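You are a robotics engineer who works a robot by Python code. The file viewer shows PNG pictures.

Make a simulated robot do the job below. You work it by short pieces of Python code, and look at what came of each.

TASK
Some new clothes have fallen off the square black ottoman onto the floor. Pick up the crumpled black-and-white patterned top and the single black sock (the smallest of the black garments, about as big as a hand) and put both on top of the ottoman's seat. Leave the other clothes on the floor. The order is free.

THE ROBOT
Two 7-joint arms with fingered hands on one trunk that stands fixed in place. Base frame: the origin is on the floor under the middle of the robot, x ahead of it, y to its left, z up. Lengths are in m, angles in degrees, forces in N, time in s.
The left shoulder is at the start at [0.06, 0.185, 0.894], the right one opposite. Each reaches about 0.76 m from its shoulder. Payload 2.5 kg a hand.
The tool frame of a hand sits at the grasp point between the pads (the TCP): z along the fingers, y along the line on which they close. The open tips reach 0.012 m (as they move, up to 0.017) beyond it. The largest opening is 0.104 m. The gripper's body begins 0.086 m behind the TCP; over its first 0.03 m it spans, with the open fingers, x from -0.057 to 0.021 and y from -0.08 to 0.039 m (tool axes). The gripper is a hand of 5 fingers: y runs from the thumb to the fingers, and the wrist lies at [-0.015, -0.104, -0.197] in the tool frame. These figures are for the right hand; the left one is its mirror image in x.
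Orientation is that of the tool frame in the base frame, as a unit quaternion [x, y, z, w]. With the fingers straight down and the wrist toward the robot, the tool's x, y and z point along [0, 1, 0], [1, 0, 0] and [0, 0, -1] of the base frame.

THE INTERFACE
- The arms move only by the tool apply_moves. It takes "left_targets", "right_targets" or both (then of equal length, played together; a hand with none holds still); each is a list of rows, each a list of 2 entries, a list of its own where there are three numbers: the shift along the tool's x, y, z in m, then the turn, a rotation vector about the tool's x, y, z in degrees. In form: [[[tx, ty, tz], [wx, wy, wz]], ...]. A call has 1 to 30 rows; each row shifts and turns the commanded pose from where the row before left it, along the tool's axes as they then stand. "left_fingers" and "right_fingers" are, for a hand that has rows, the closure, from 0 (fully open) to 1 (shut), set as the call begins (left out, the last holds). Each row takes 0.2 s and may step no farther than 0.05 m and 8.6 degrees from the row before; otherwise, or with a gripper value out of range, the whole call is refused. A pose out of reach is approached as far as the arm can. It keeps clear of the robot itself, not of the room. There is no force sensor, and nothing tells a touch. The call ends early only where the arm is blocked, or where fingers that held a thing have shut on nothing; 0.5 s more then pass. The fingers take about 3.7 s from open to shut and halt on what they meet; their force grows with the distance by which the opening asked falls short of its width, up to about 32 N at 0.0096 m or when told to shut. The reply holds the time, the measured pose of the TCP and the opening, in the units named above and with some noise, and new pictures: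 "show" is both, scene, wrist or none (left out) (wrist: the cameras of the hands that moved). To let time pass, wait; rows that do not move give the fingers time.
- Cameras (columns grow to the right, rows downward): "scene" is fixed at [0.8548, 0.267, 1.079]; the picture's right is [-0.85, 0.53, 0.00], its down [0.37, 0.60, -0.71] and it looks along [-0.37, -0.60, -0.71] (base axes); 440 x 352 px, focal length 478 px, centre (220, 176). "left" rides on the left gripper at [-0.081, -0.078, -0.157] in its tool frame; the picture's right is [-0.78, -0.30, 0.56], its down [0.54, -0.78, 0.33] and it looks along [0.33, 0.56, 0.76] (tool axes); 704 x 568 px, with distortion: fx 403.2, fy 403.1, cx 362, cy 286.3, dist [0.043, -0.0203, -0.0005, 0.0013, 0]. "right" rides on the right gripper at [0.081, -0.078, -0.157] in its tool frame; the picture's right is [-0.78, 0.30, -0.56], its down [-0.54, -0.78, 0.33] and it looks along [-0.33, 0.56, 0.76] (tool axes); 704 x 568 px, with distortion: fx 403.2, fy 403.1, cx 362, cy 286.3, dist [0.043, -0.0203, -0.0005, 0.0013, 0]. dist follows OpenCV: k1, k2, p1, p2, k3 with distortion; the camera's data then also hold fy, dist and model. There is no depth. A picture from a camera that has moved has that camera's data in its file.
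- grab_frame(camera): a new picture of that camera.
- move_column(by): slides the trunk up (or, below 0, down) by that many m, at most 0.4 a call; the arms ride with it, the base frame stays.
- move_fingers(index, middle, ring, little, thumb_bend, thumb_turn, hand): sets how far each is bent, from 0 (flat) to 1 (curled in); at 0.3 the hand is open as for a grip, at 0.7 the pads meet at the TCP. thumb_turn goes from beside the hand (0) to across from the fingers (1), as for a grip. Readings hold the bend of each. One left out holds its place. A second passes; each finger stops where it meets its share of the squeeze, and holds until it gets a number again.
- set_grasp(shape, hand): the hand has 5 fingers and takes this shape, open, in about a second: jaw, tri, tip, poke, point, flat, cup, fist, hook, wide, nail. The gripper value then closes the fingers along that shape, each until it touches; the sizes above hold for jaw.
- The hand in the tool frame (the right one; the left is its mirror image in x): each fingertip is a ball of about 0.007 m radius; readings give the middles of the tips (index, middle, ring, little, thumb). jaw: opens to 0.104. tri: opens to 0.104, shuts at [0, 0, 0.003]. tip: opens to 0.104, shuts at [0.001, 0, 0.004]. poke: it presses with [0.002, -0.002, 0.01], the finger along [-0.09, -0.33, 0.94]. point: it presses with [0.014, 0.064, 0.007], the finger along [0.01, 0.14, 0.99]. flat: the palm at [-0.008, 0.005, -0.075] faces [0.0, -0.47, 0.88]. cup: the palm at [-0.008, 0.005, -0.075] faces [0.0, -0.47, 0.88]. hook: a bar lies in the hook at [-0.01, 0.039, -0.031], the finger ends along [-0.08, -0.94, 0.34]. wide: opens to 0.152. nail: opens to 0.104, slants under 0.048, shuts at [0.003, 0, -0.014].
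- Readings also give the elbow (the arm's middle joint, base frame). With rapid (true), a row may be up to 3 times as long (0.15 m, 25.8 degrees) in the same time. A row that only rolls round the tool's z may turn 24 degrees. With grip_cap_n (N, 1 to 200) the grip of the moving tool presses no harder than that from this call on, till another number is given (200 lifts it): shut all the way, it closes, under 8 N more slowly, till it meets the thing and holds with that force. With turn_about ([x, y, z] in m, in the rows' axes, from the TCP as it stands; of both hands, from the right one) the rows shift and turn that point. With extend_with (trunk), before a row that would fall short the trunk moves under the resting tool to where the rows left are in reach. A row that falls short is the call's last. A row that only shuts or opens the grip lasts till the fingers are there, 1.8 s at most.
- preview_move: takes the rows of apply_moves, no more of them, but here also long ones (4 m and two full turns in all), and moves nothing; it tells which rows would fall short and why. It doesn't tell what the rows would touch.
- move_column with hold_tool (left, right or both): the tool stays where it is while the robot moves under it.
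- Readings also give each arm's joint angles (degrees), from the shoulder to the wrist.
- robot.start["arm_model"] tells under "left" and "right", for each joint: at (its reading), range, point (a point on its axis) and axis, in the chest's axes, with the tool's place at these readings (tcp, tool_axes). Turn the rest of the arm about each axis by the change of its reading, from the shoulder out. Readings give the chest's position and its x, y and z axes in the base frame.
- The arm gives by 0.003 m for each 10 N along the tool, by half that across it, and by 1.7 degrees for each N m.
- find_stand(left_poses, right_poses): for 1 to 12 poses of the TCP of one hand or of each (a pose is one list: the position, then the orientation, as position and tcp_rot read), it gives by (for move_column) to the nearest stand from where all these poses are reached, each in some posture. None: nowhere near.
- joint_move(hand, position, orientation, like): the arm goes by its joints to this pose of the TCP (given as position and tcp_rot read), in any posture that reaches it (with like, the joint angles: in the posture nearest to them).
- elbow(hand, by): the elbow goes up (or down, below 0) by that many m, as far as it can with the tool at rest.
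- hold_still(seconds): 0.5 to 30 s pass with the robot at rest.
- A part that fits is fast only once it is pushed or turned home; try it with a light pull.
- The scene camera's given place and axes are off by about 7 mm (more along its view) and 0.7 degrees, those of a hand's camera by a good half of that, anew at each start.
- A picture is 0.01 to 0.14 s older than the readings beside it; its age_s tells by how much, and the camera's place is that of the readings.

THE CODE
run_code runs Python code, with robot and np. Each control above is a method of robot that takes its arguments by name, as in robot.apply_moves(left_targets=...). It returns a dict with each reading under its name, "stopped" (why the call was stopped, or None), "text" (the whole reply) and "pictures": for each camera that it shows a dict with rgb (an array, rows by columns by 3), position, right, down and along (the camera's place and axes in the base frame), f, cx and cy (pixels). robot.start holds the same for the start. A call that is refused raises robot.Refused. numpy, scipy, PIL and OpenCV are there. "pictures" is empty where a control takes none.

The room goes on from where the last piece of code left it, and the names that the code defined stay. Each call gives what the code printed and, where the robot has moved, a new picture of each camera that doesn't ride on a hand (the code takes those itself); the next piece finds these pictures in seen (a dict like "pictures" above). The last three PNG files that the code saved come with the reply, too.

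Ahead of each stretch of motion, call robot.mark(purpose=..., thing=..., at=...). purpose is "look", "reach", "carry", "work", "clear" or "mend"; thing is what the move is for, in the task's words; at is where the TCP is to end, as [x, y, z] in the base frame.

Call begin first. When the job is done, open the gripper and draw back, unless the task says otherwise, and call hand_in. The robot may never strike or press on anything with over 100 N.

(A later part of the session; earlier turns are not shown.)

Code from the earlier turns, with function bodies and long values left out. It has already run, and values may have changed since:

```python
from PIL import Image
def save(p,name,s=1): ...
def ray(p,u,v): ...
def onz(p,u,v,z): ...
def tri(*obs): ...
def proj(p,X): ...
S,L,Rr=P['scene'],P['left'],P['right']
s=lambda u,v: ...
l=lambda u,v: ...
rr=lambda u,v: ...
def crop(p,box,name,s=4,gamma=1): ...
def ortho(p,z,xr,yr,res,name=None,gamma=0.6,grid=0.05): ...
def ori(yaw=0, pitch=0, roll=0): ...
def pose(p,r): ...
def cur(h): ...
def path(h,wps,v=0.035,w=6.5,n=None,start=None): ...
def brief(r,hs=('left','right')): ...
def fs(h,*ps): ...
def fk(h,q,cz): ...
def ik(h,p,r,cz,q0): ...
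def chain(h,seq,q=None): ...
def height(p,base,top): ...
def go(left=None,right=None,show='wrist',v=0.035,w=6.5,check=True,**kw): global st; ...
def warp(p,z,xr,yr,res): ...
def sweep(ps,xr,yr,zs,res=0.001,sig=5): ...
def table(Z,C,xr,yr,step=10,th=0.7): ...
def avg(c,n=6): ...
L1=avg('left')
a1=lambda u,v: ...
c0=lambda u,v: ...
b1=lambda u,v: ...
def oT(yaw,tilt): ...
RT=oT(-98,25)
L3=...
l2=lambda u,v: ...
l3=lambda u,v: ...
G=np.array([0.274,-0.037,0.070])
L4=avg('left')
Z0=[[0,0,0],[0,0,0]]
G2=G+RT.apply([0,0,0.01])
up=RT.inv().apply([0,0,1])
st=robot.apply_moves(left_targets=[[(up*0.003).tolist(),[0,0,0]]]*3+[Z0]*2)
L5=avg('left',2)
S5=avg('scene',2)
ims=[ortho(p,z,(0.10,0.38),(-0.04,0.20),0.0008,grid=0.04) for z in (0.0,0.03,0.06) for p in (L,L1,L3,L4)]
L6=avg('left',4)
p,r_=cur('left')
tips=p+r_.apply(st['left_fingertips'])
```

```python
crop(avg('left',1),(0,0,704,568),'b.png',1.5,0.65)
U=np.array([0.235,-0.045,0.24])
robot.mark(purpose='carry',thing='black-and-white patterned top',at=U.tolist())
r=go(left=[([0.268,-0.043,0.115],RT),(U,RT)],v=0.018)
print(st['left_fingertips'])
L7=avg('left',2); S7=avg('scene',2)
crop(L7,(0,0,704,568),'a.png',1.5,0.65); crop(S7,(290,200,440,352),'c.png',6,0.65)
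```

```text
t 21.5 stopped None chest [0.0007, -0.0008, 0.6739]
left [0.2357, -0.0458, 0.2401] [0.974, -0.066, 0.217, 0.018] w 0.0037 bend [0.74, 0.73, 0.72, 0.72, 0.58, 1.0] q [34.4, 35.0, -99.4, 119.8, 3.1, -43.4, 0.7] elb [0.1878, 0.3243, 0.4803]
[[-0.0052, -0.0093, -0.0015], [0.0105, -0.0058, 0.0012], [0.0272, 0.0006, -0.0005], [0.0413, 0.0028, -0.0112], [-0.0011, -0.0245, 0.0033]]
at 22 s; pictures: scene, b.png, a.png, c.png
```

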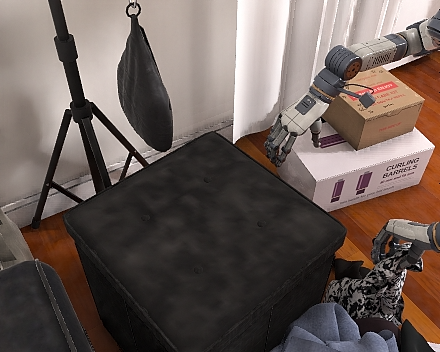

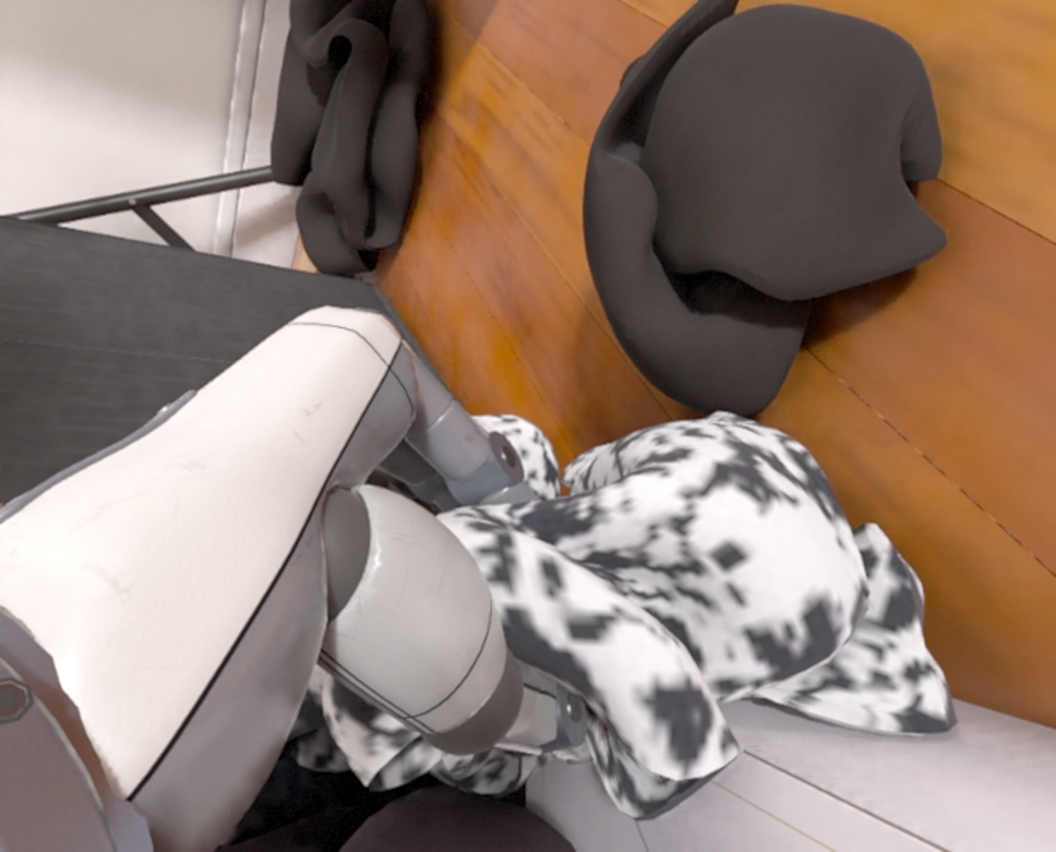

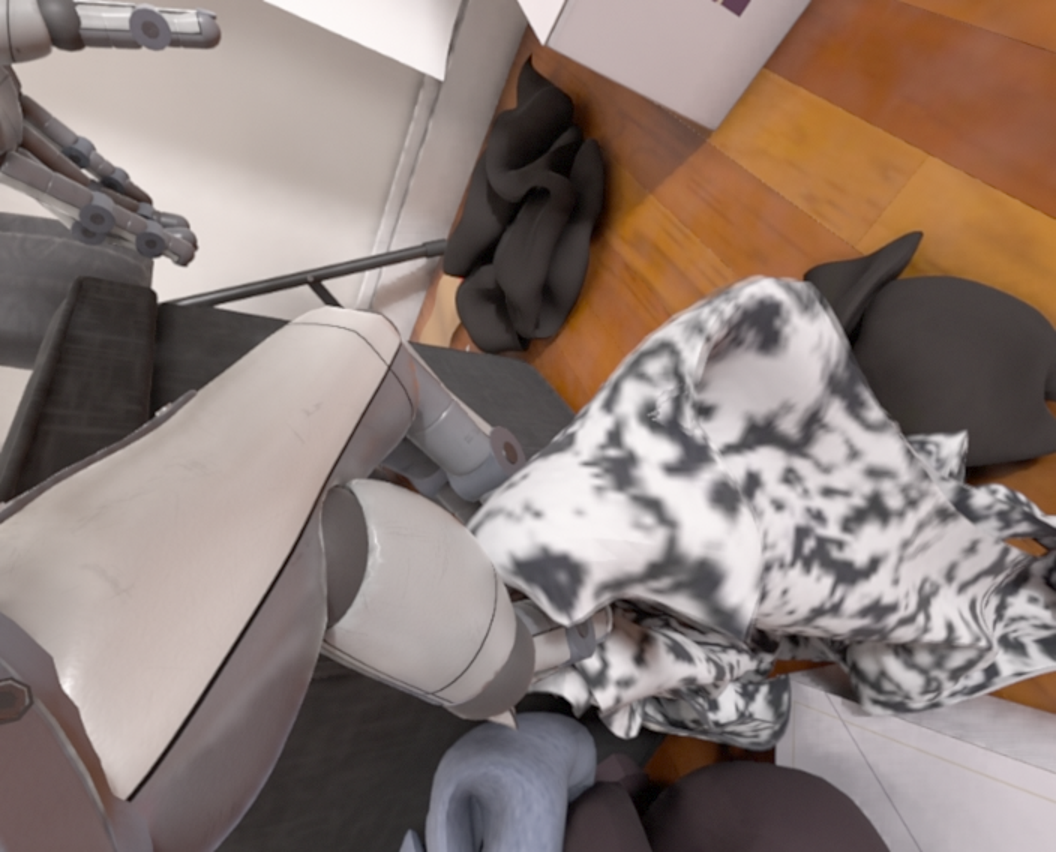

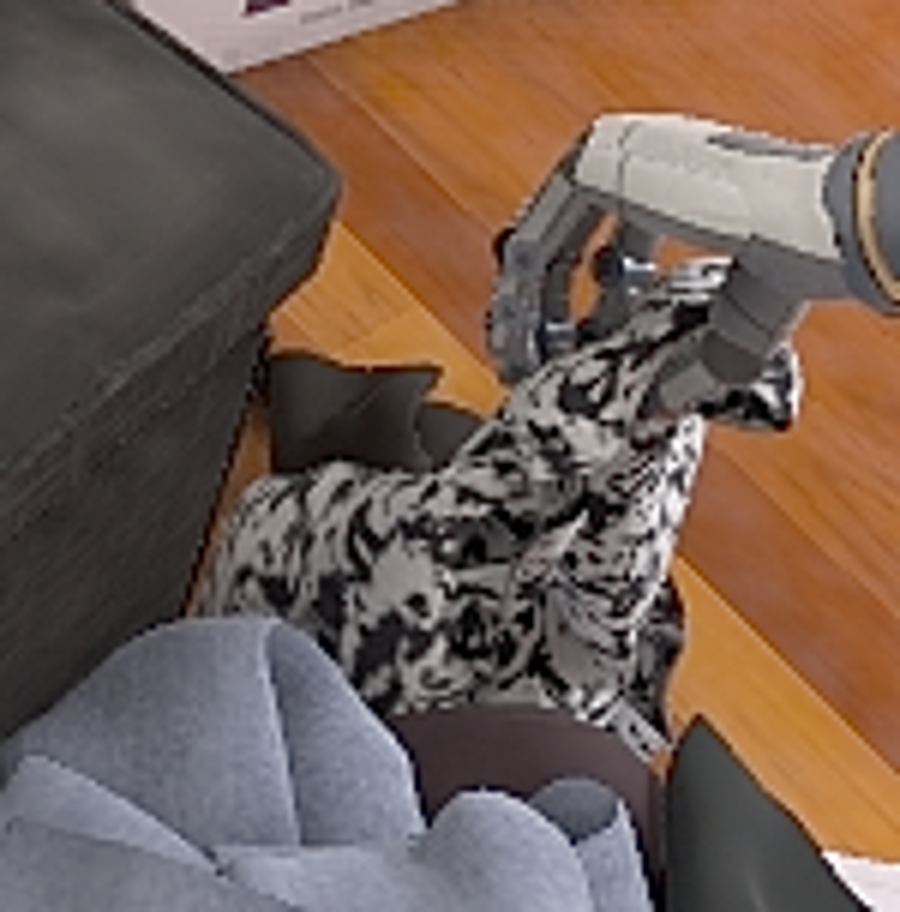

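```python
robot.mark(purpose='carry',thing='black-and-white patterned top',at=[0.235,-0.045,0.60])
st=robot.move_column(by=0.36); brief(st)
L8=avg('left',1); S8=avg('scene',1); R8=avg('right',1)
crop(L8,(0,0,704,568),'a.png',1.5,0.65); crop(R8,(0,0,704,568),'b.png',1.5,0.65); crop(S8,(0,0,440,352),'c.png',2.5,0.65)
```

```text
t 26.9 stopped None chest [0.0007, -0.0005, 1.0338]
left [0.2359, -0.0441, 0.5979] [0.974, -0.066, 0.217, 0.018] w 0.0037 bend [0.74, 0.73, 0.72, 0.72, 0.58, 1.0] q [34.9, 35.0, -100.1, 119.6, 2.8, -43.1, 1.4] elb [0.1929, 0.327, 0.8399]
right [0.2607, -0.3298, 0.6976] [0.707, 0.707, 0.0, -0.001] w 0.1036 bend [0.3, 0.3, 0.3, 0.3, 0.3, 0.97] q [-52.1, 32.5, 37.7, 136.8, 46.7, -58.1, 2.6] elb [-0.1075, -0.3422, 0.8846]
at 27 s; pictures: scene, a.png, b.png, c.png
```

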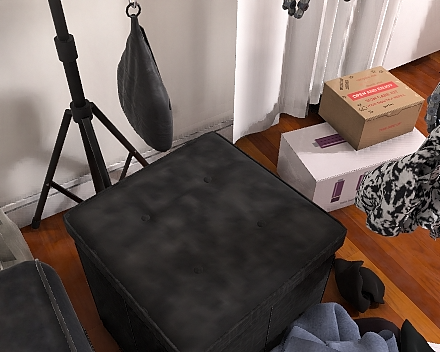

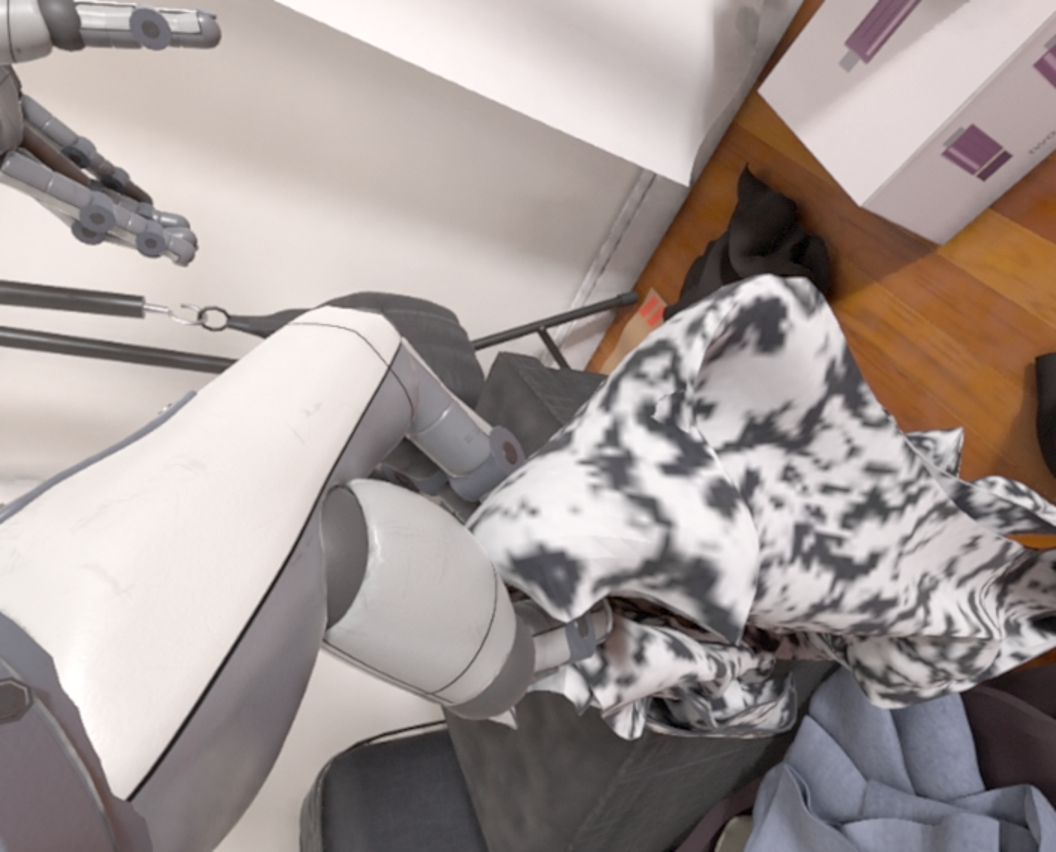

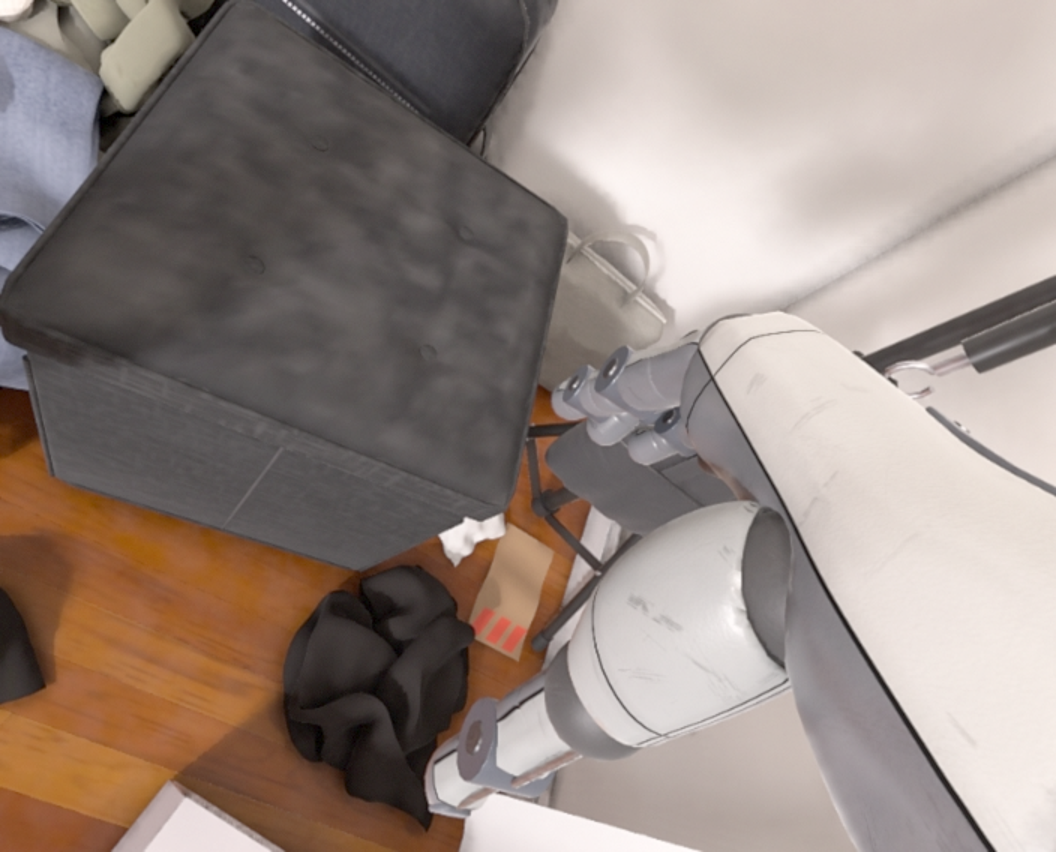

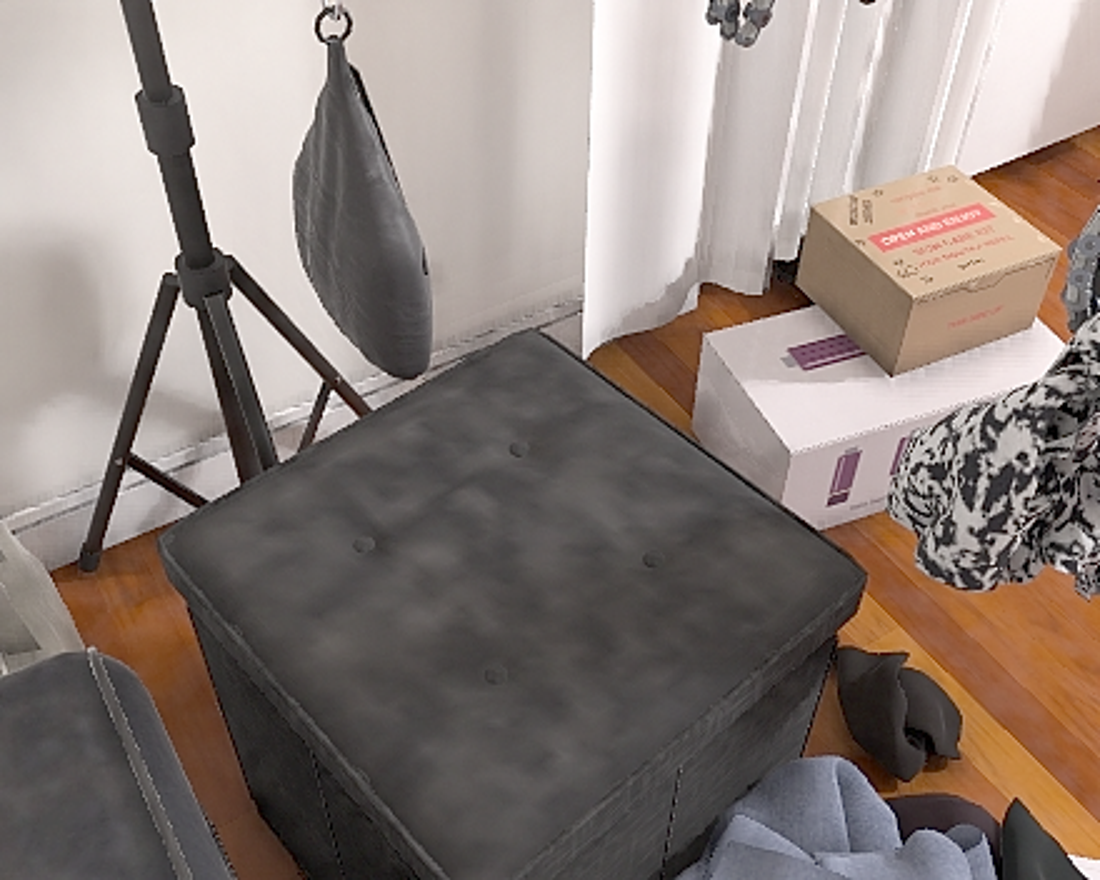

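```python
print(height(S8,np.array([0.25,-0.04,0]),(990/2.5,590/2.5)),height(S8,np.array([0.25,-0.04,0]),(1088/2.5,600/2.5)))
RP=oT(-78,36); A=np.array([0.54,-0.19,0.67])
q,e,er,pts=ik('left',A,RP,1.034,np.array(st['left_joint angles'])); print(e,er,q.round(0),pts[3],pts[5])
robot.mark(purpose='carry',thing='black-and-white patterned top',at=A.tolist())
r=go(left=[([0.29,-0.07,0.665],oT(-94,28)),([0.42,-0.135,0.68],oT(-85,33)),(A,RP)],v=0.028)
L9=avg('left',1); S9=avg('scene',1); R9=avg('right',1)
crop(L9,(0,0,704,568),'a.png',1.5,0.65); crop(R9,(0,0,704,568),'b.png',1.5,0.65); crop(S9,(0,0,440,352),'c.png',2.5,0.65)
```

```text
[ 0.252  -0.0438  0.3254] [0.2273 0.0171 0.3634]
7.196080583785578e-06 0.0 [ 59. -13. -86.  47.  30. -34.  -9.] [0.2832 0.1049 0.9034] [ 0.4167 -0.1094  0.8383]
t 30.4 stopped stopped in row 13 (left hand): the held thing left the tool; the commanded pose is now the measured one chest [0.0007, -0.0005, 1.0334]
left [0.4845, -0.1659, 0.6778] [0.953, 0.072, 0.294, -0.024] w 0.0 bend [0.7, 0.71, 0.71, 0.71, 0.7, 1.0] q [55.9, 0.1, -85.2, 74.1, 24.2, -45.0, -4.6] elb [0.2858, 0.1665, 0.8849]
at 31 s; pictures: scene, a.png, b.png, c.png
```

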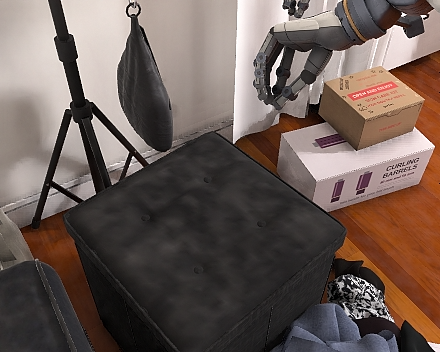

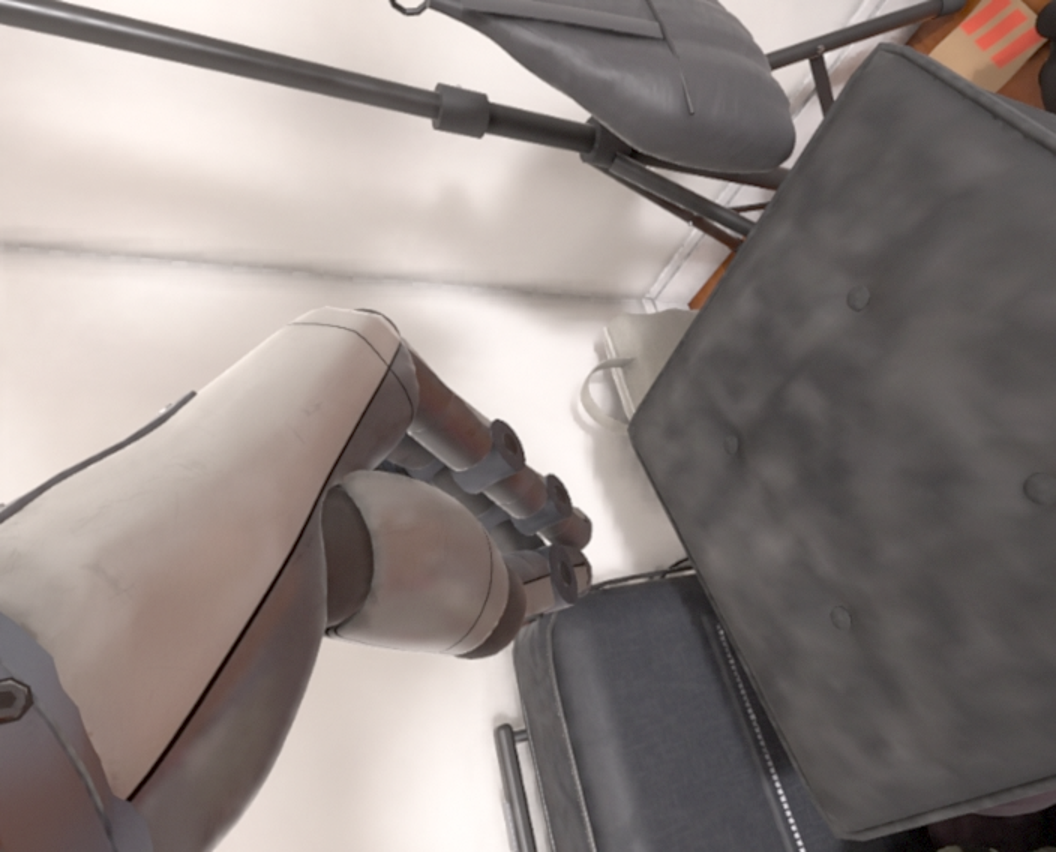

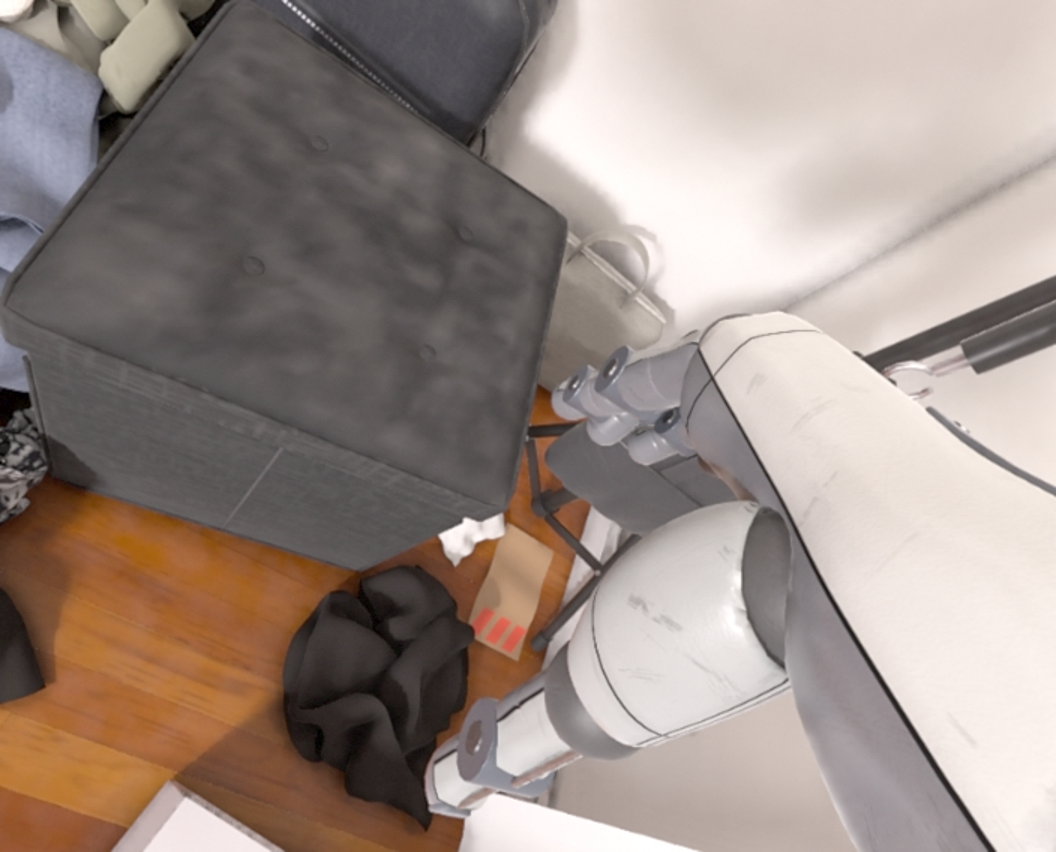

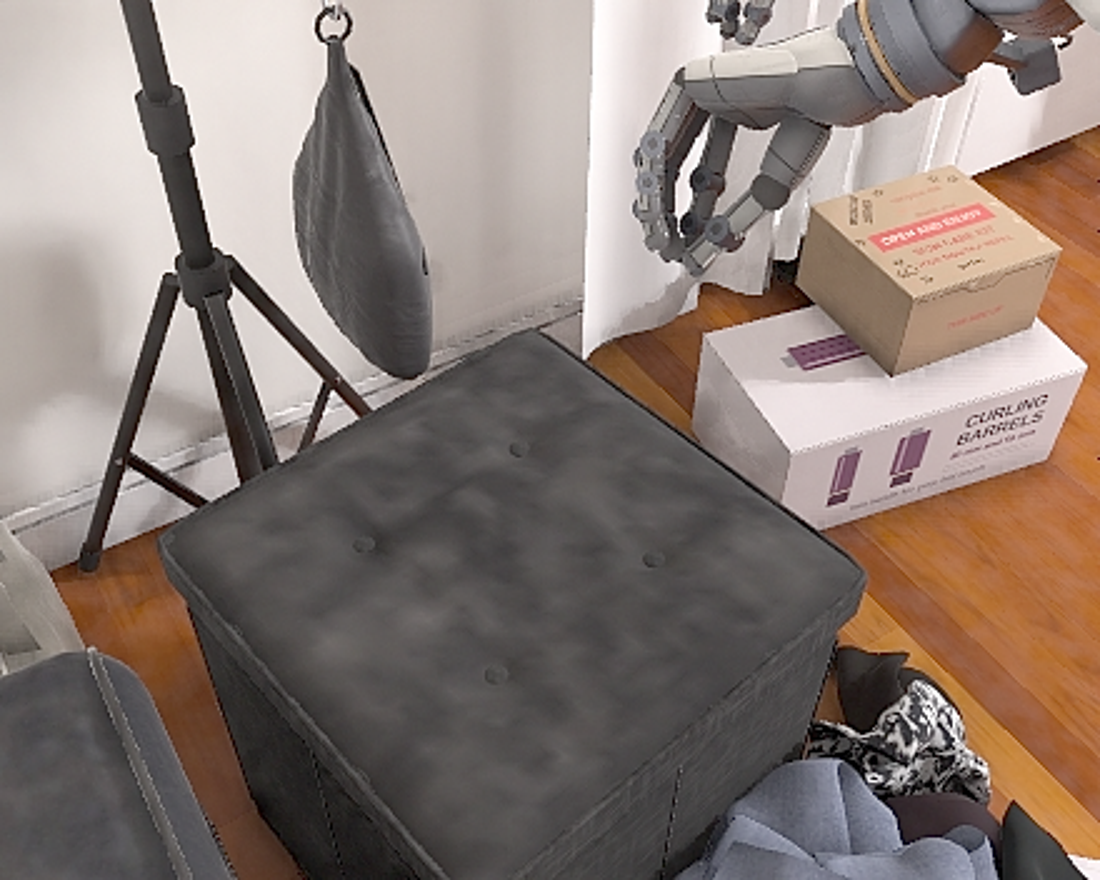

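```python
print(onz(S9,925/2.5,755/2.5,0.06))
Hh=np.array([0.22,-0.04,0.61])
robot.mark(purpose='mend',thing='black-and-white patterned top',at=Hh.tolist())
r=go(left=[(Hh,ori(-55))],v=0.035,left_fingers=0.1,grip_cap_n=200)
La=avg('left',3); Sa=avg('scene',3)
crop(La,(0,0,704,568),'a.png',1.5,0.65); crop(Sa,(310,245,410,335),'c.png',10,0.6)
ortho(La,0.06,(0.08,0.42),(-0.22,0.14),0.0004,'o.png',grid=0.02);
```

```text
[ 0.2399 -0.0455  0.06  ]
t 33.5 stopped None chest [-0.0006, 0.0002, 1.0326]
left [0.2199, -0.0401, 0.6097] [0.954, 0.301, 0.001, 0.0] w 0.1395 bend [0.21, 0.21, 0.19, 0.1, 0.0, 1.0] q [19.3, 32.6, -82.8, 124.0, 3.3, -61.8, 34.2] elb [0.1404, 0.3149, 0.8115]
at 34 s; pictures: scene, a.png, c.png, o.png
```

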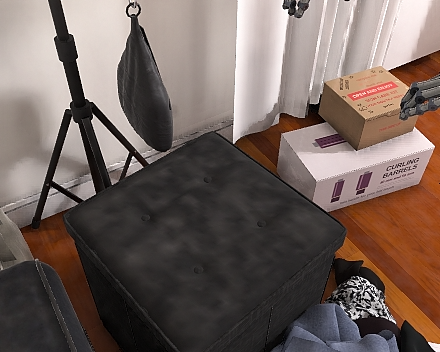

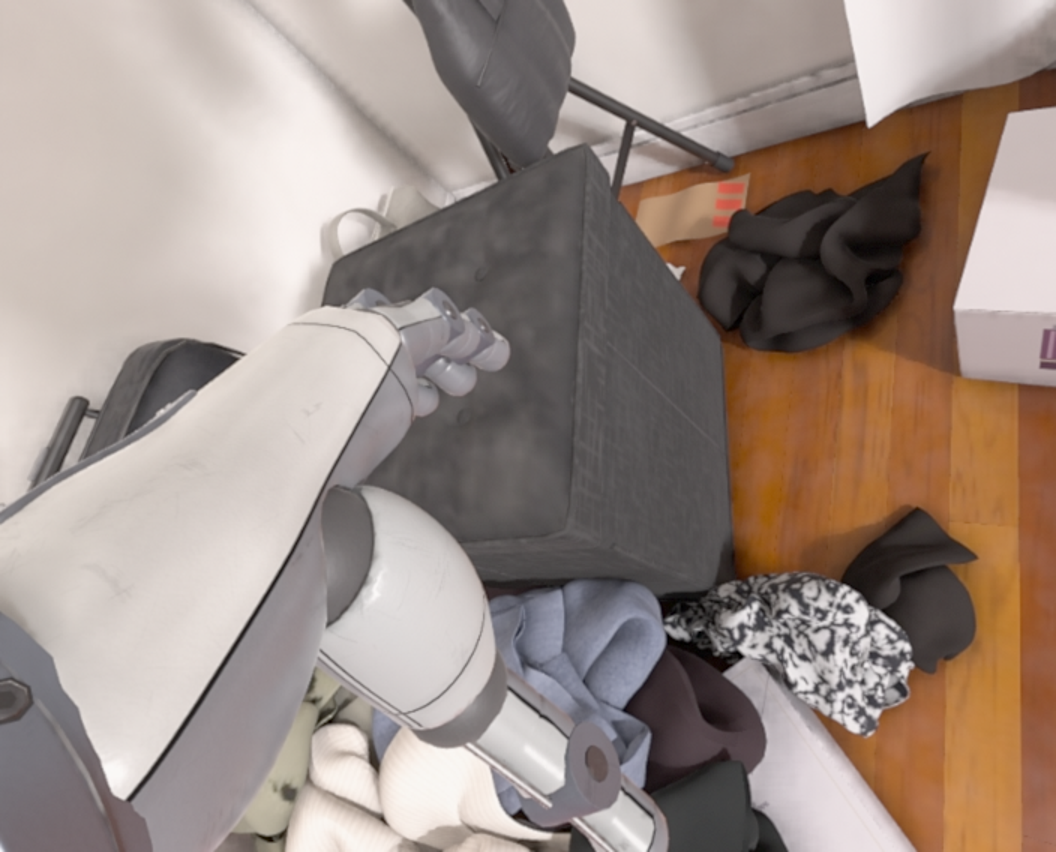

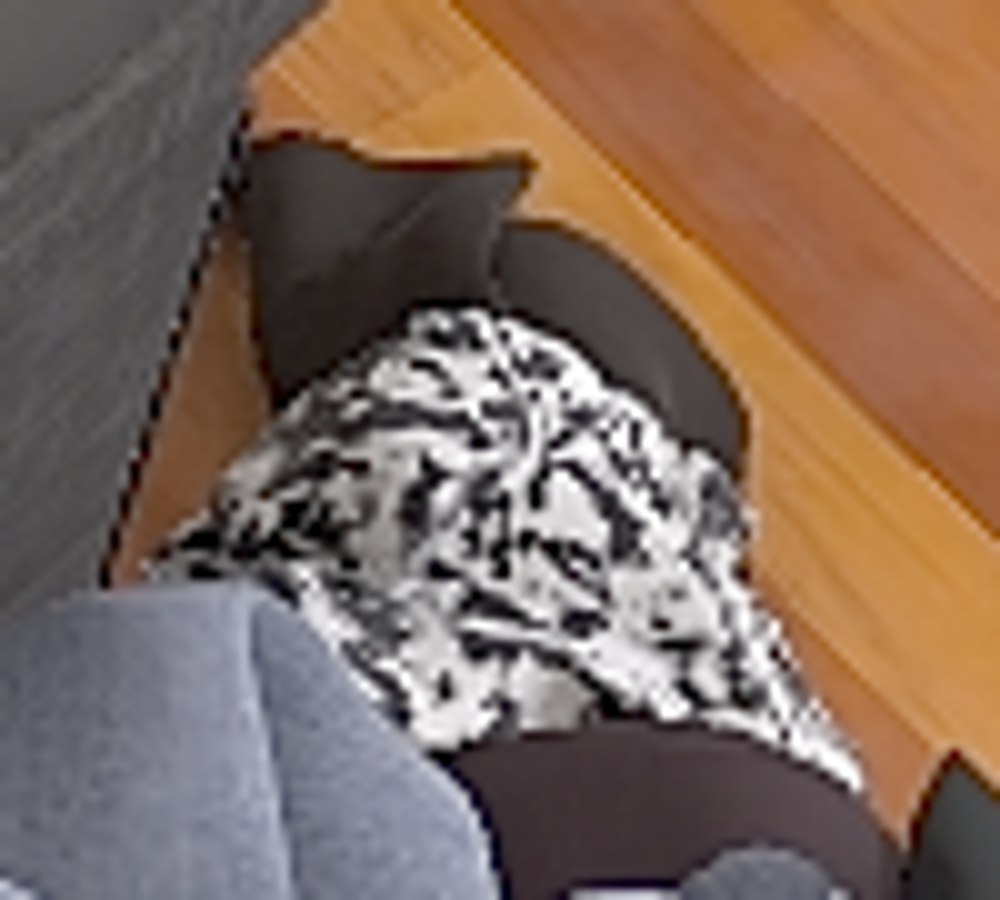

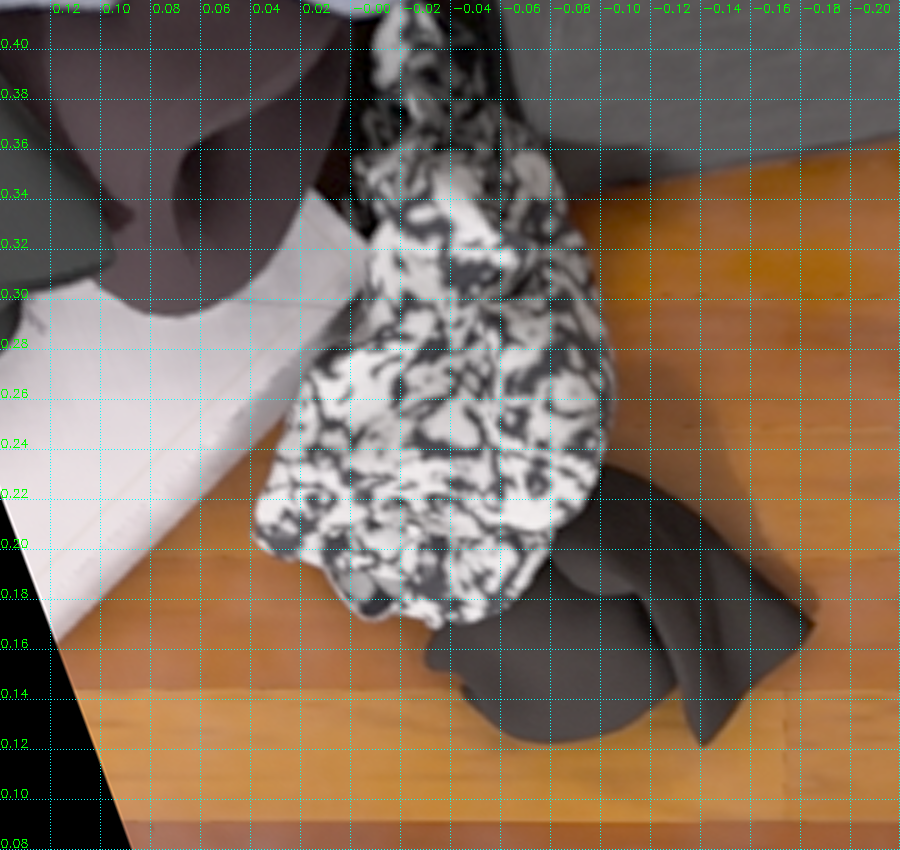

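```python
robot.mark(purpose='mend',thing='black-and-white patterned top',at=[0.22,-0.04,0.23])
st=robot.move_column(by=-0.38); brief(st)
Lb=avg('left',3); Sb=avg('scene',3)
crop(Lb,(0,0,704,568),'a.png',1.5,0.65); crop(Sb,(290,200,440,352),'c.png',6,0.65)
ims=[ortho(p,0.05,(0.10,0.42),(-0.20,0.12),0.0005,grid=0.02) for p in (La,Lb)]
Image.fromarray(np.hstack(ims)).save('o.png')
xr,yr=(0.16,0.40),(-0.14,0.09)
Z,C=sweep([La,Lb],xr,yr,np.arange(-0.01,0.18,0.002),sig=5); table(Z,C,xr,yr,th=0.7)
```

```text
t 38.8 stopped None chest [-0.0003, 0.001, 0.6532]
left [0.2193, -0.0394, 0.2304] [0.954, 0.299, 0.0, -0.001] w 0.1395 bend [0.21, 0.21, 0.19, 0.1, 0.0, 1.0] q [19.7, 32.5, -83.2, 123.9, 3.4, -61.9, 34.5] elb [0.1443, 0.3139, 0.4319]
right [0.2584, -0.3303, 0.3191] [0.707, 0.707, 0.0, -0.001] w 0.1036 bend [0.3, 0.3, 0.3, 0.3, 0.3, 0.97] q [-52.2, 32.6, 38.1, 137.0, 47.0, -58.4, 2.6] elb [-0.1055, -0.341, 0.5053]
       90   80   70   60   50   40   30   20   10    0  -10  -20  -30  -40  -50  -60  -70  -80  -90 -100 -110 -120 -130
 400    .    .    8    .    .  104  100   92  156  154  152  172    .   68    .   76   82   56    .    .    .    .    2
 390    .    .    .    .    .  176  104   98    .  158  154    .   64    .    .   82   88    .    .    .    .    .    .
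 380  172    .    .    .    .  178  118    .    .    .    .    .    .    .    .   90   94    6    .    .    .    .   12
 370    .    .    .    .    .   -8    .    .    .    .    .    .    .    .    .   98   98   12    .   70    .   30   28
 360    .  -10    .    .    .    .    .    .    .    .   64    .    .    .    2    .  102   88   82   72   72   70   -2
 350    .    .    .    .    .    .    .   14    .    .    .    .    .    .    .    .   90   88   84   74   76   28    8
 340    .    .    .    .    .    .    .   40   80    .    .    .    .  108  104    .   92   90   86    .    .   40   14
 330    .    .    .    .    .    .    .   46   88   88    .    .    .  116  114    .    .   94   90    .   64   50   54
 320  136    .    .    .    .    .    .   88   92   90   90    .    .  128  122  144    .    .    .    .   72   62   64
 310    .    .    .  178    .  176   68   90   94   92    .    .  116    .  126  120    .    .    .    .   80   78   80
 300    .    .    .  176    .    .    .    .   70   74    .    .    .    .  110  110    .    .    .    .  108   90    .
 290   78    .    .    .    .    .    .   68   74    .    .    .    .  114    .    .    .    .    .    .  130   62   42
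 280    .   38  142    .    .    .    .   76    .    .    .    .    .    .    .    .    .    .    .    .    .    .   46
 270    .    .   60    .    2    .   66    .    .    .    .    .    .    .    .    .    .  108    .    .    .    .   58
 260    .    .    .  -10   16   54   74    .    .    .    .    .    .    .    .    .  118  116  114    .    .    .   68
 250    .    .  -10   -6   34   72    .    .    .    .    .    .    .    .    .    .    .    .  114  112    .    .    .
 240    .  -10   -6   -2   58   74  174    .    .    .    .    .    .    .    .    .    .    .  114  118    4    .   32
 230    .  -10   -2    0   70    .    .    .    .    .    .    .  110  112    .    .    .    .  118   30  136   40   38
 220    .    .   -2    0    .    .    .  178    .    .    .    .    .  110    .    .    .  120  118  116  142   42   40
 210    .    .    .    8    .    .    .    .    .    .    .    .    .    .    .    .  112  114  116   68   46    .  100
 200    .    .    .    .    .    .    .    .    .    .    .    .    .    .    .  106  106  104   92   76   72   58   54
 190    .    .    .    .   10    8   -6    .    .    .    .    .    .    .    .    .    .  110   74   78   78   74   62
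 180    .    .    .    .    4   14   48   28    .    .    .    .    .    .    .    .  174   80   72   70   74   78   72
 170    .    .    .    .    .   26    .   10   -4    .    .    .   42    .   70   66    .   48   38   70   78   76   74
at 39 s; pictures: scene, a.png, c.png, o.png
```

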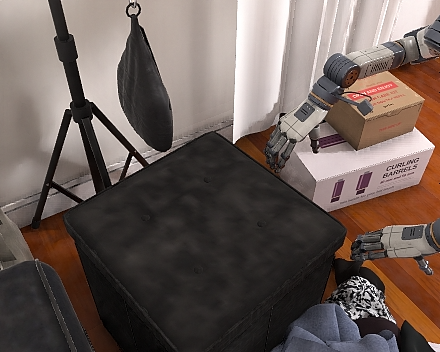

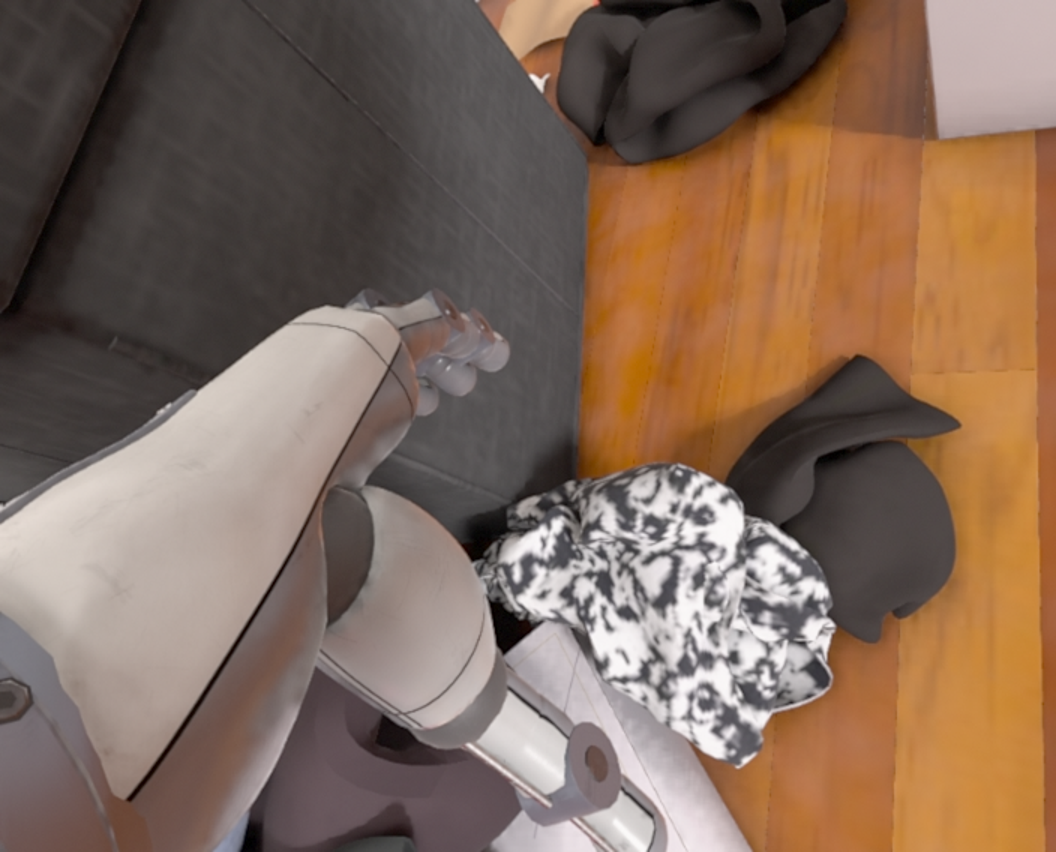

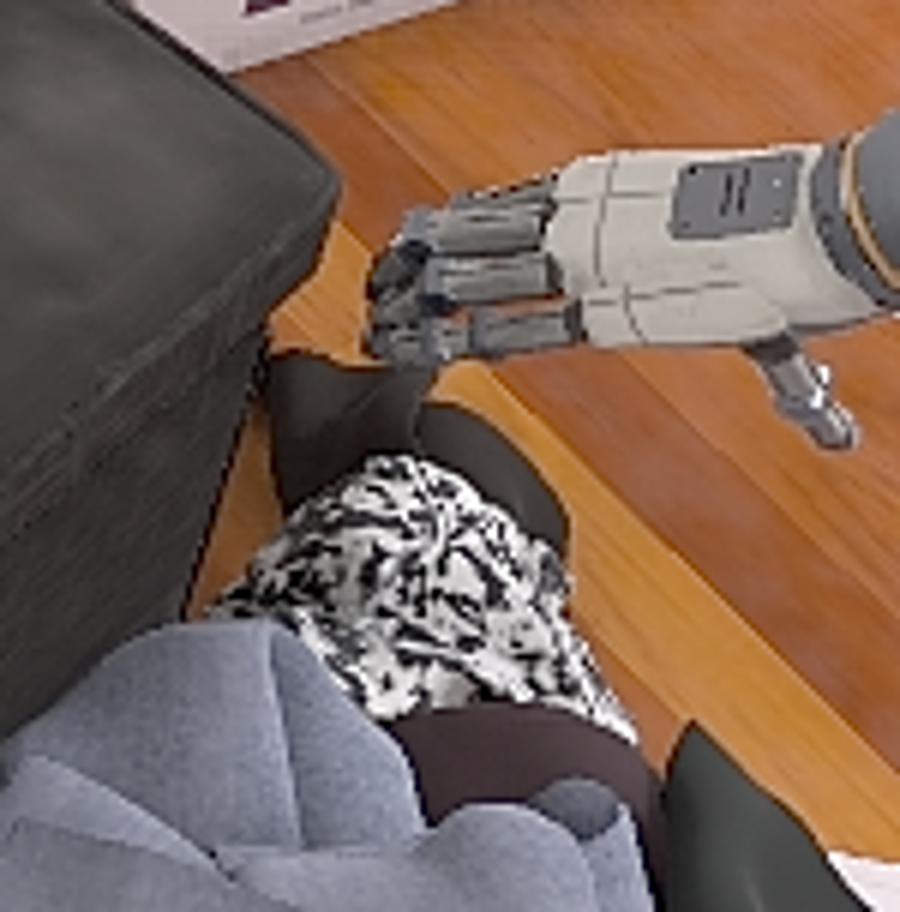

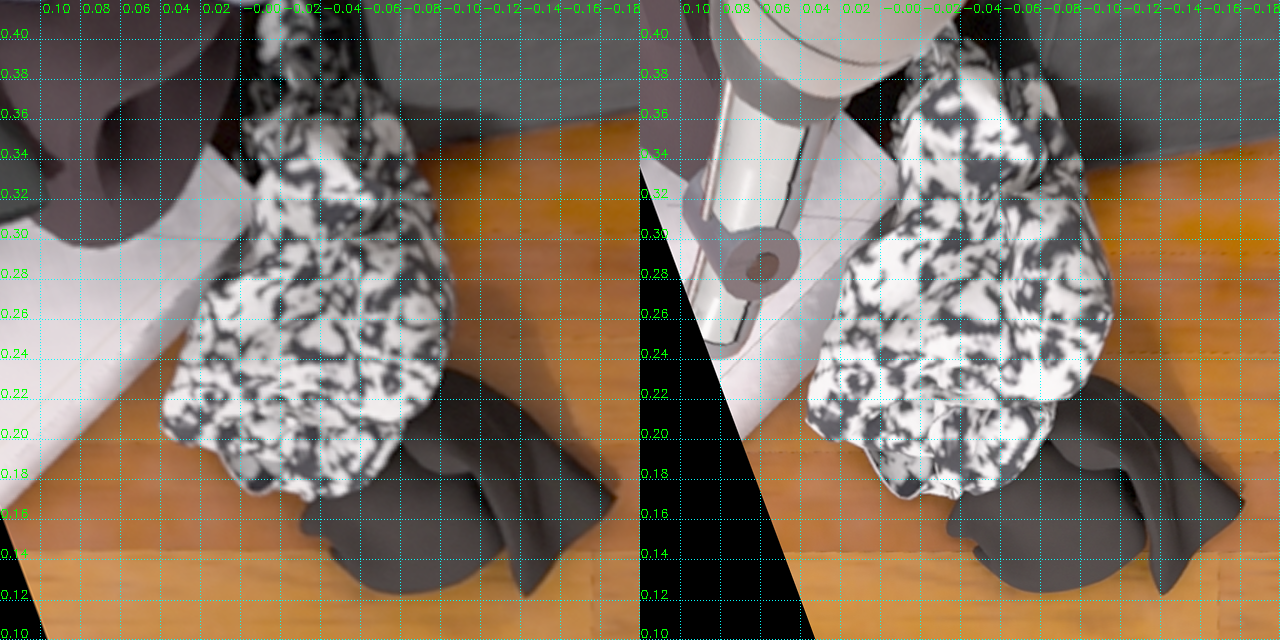

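```python
RG=oT(-68,10); G=np.array([0.260,-0.042,0.022])
robot.mark(purpose='mend',thing='black-and-white patterned top',at=G.tolist())
r=go(left=[([0.246,-0.046,0.135],RG),(G,RG)],v=0.022)
print(st['left_fingertips'],RG.as_quat())
Lc=avg('left',1); Sc=avg('scene',1)
crop(Lc,(0,0,704,568),'a.png',1.5,0.65); crop(Sc,(290,200,440,352),'c.png',6,0.65)
```

```text
t 41.6 stopped None chest [-0.0003, 0.001, 0.6533]
left [0.2616, -0.0415, 0.0218] [0.977, 0.193, 0.086, -0.017] w 0.1328 bend [0.26, 0.23, 0.23, 0.17, 0.0, 1.0] q [15.3, 12.6, -84.3, 60.3, -13.3, -17.1, 29.6] elb [0.1316, 0.2257, 0.3977]
[[-0.0053, 0.0679, -0.0047], [0.0106, 0.0724, -0.0057], [0.0274, 0.071, -0.0064], [0.043, 0.0667, -0.0265], [-0.0007, -0.0683, -0.0045]] [ 0.9779  0.1901  0.0856 -0.0166]
at 42 s; pictures: scene, a.png, c.png
```

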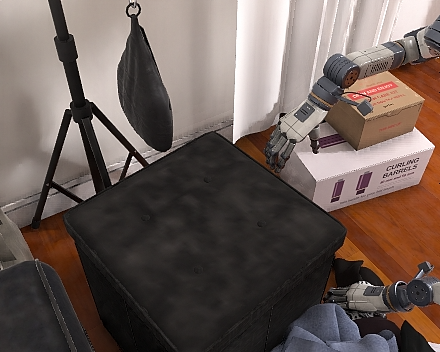

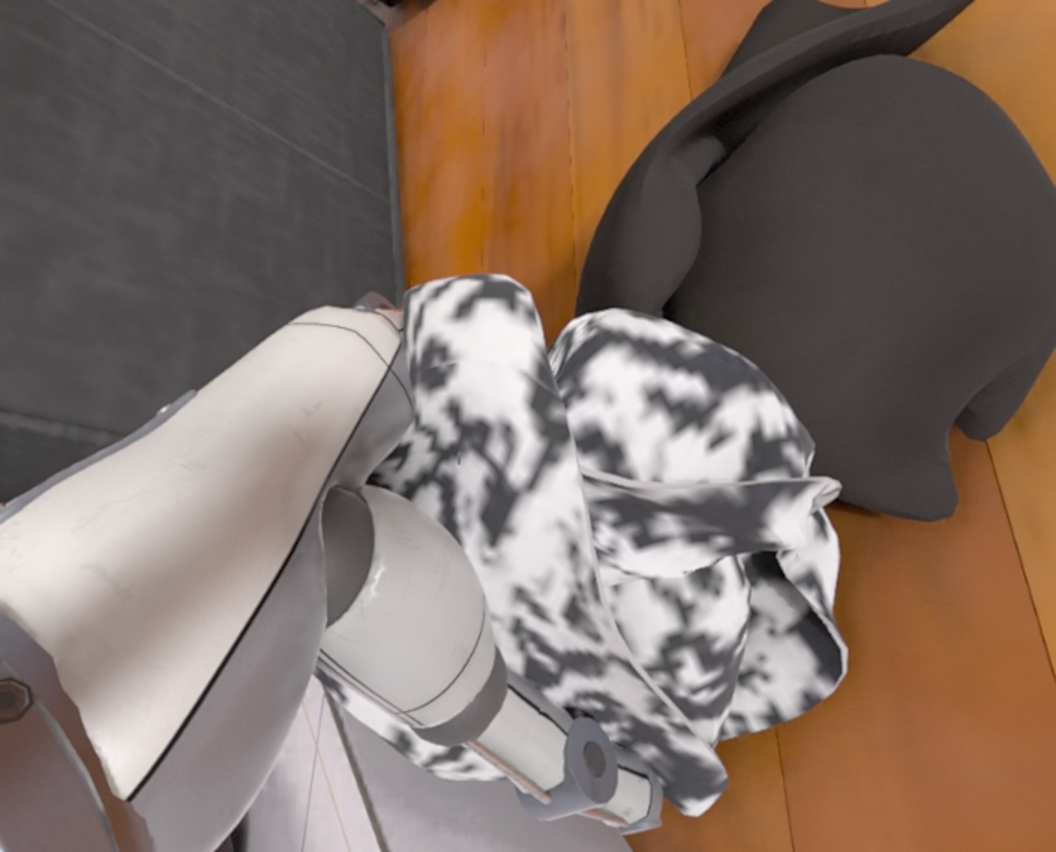

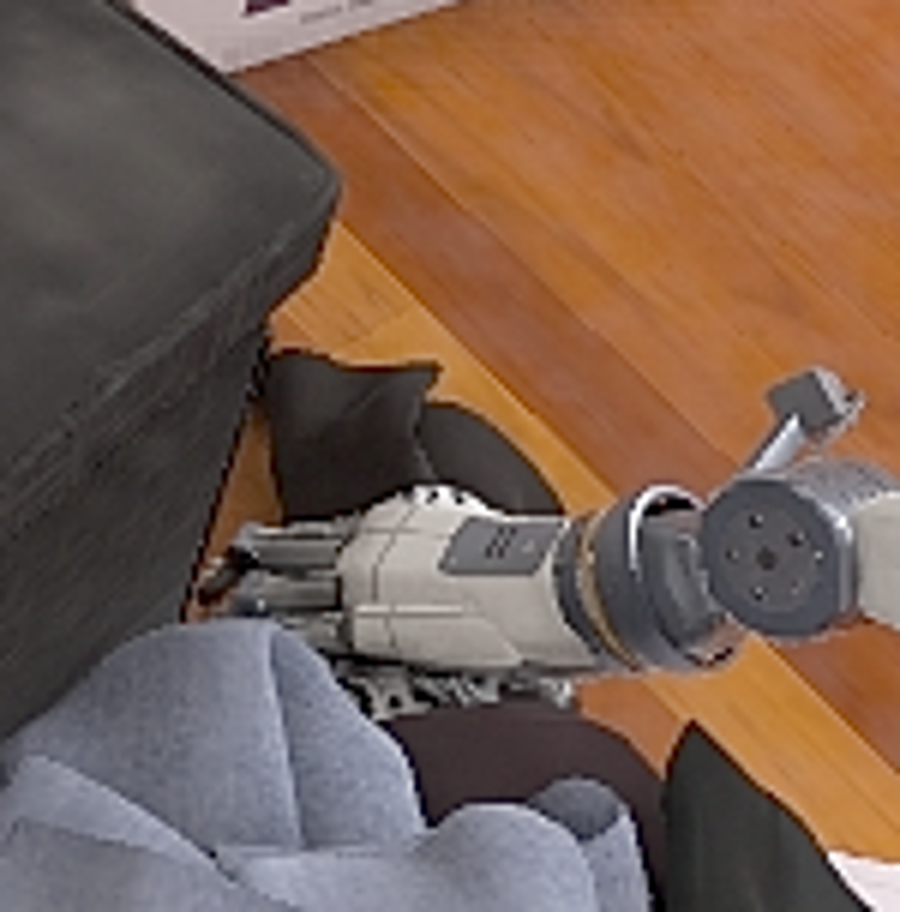

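```python
robot.mark(purpose='mend',thing='black-and-white patterned top',at=G.tolist())
st=robot.apply_moves(left_targets=[Z0]*14,left_fingers=1.0)
brief(st,['left']); print(st['left_fingertips'])
Lc=avg('left',1); Sc=avg('scene',1)
crop(Lc,(0,0,704,568),'a.png',1.5,0.65); crop(Sc,(290,200,440,352),'c.png',6,0.65)
```

```text
t 45.2 stopped None chest [-0.0003, 0.001, 0.6533]
left [0.2599, -0.0423, 0.0235] [0.978, 0.19, 0.085, -0.017] w 0.0108 bend [0.63, 0.66, 0.68, 0.64, 0.66, 1.0] q [15.6, 12.6, -84.7, 60.4, -12.8, -17.1, 29.4] elb [0.1332, 0.226, 0.3974]
[[-0.0047, 0.0147, 0.0048], [0.0099, 0.0119, 0.0035], [0.0281, 0.0102, -0.0007], [0.0426, 0.0174, -0.0123], [-0.0031, -0.0051, -0.0009]]
at 45 s; pictures: scene, a.png, c.png
```

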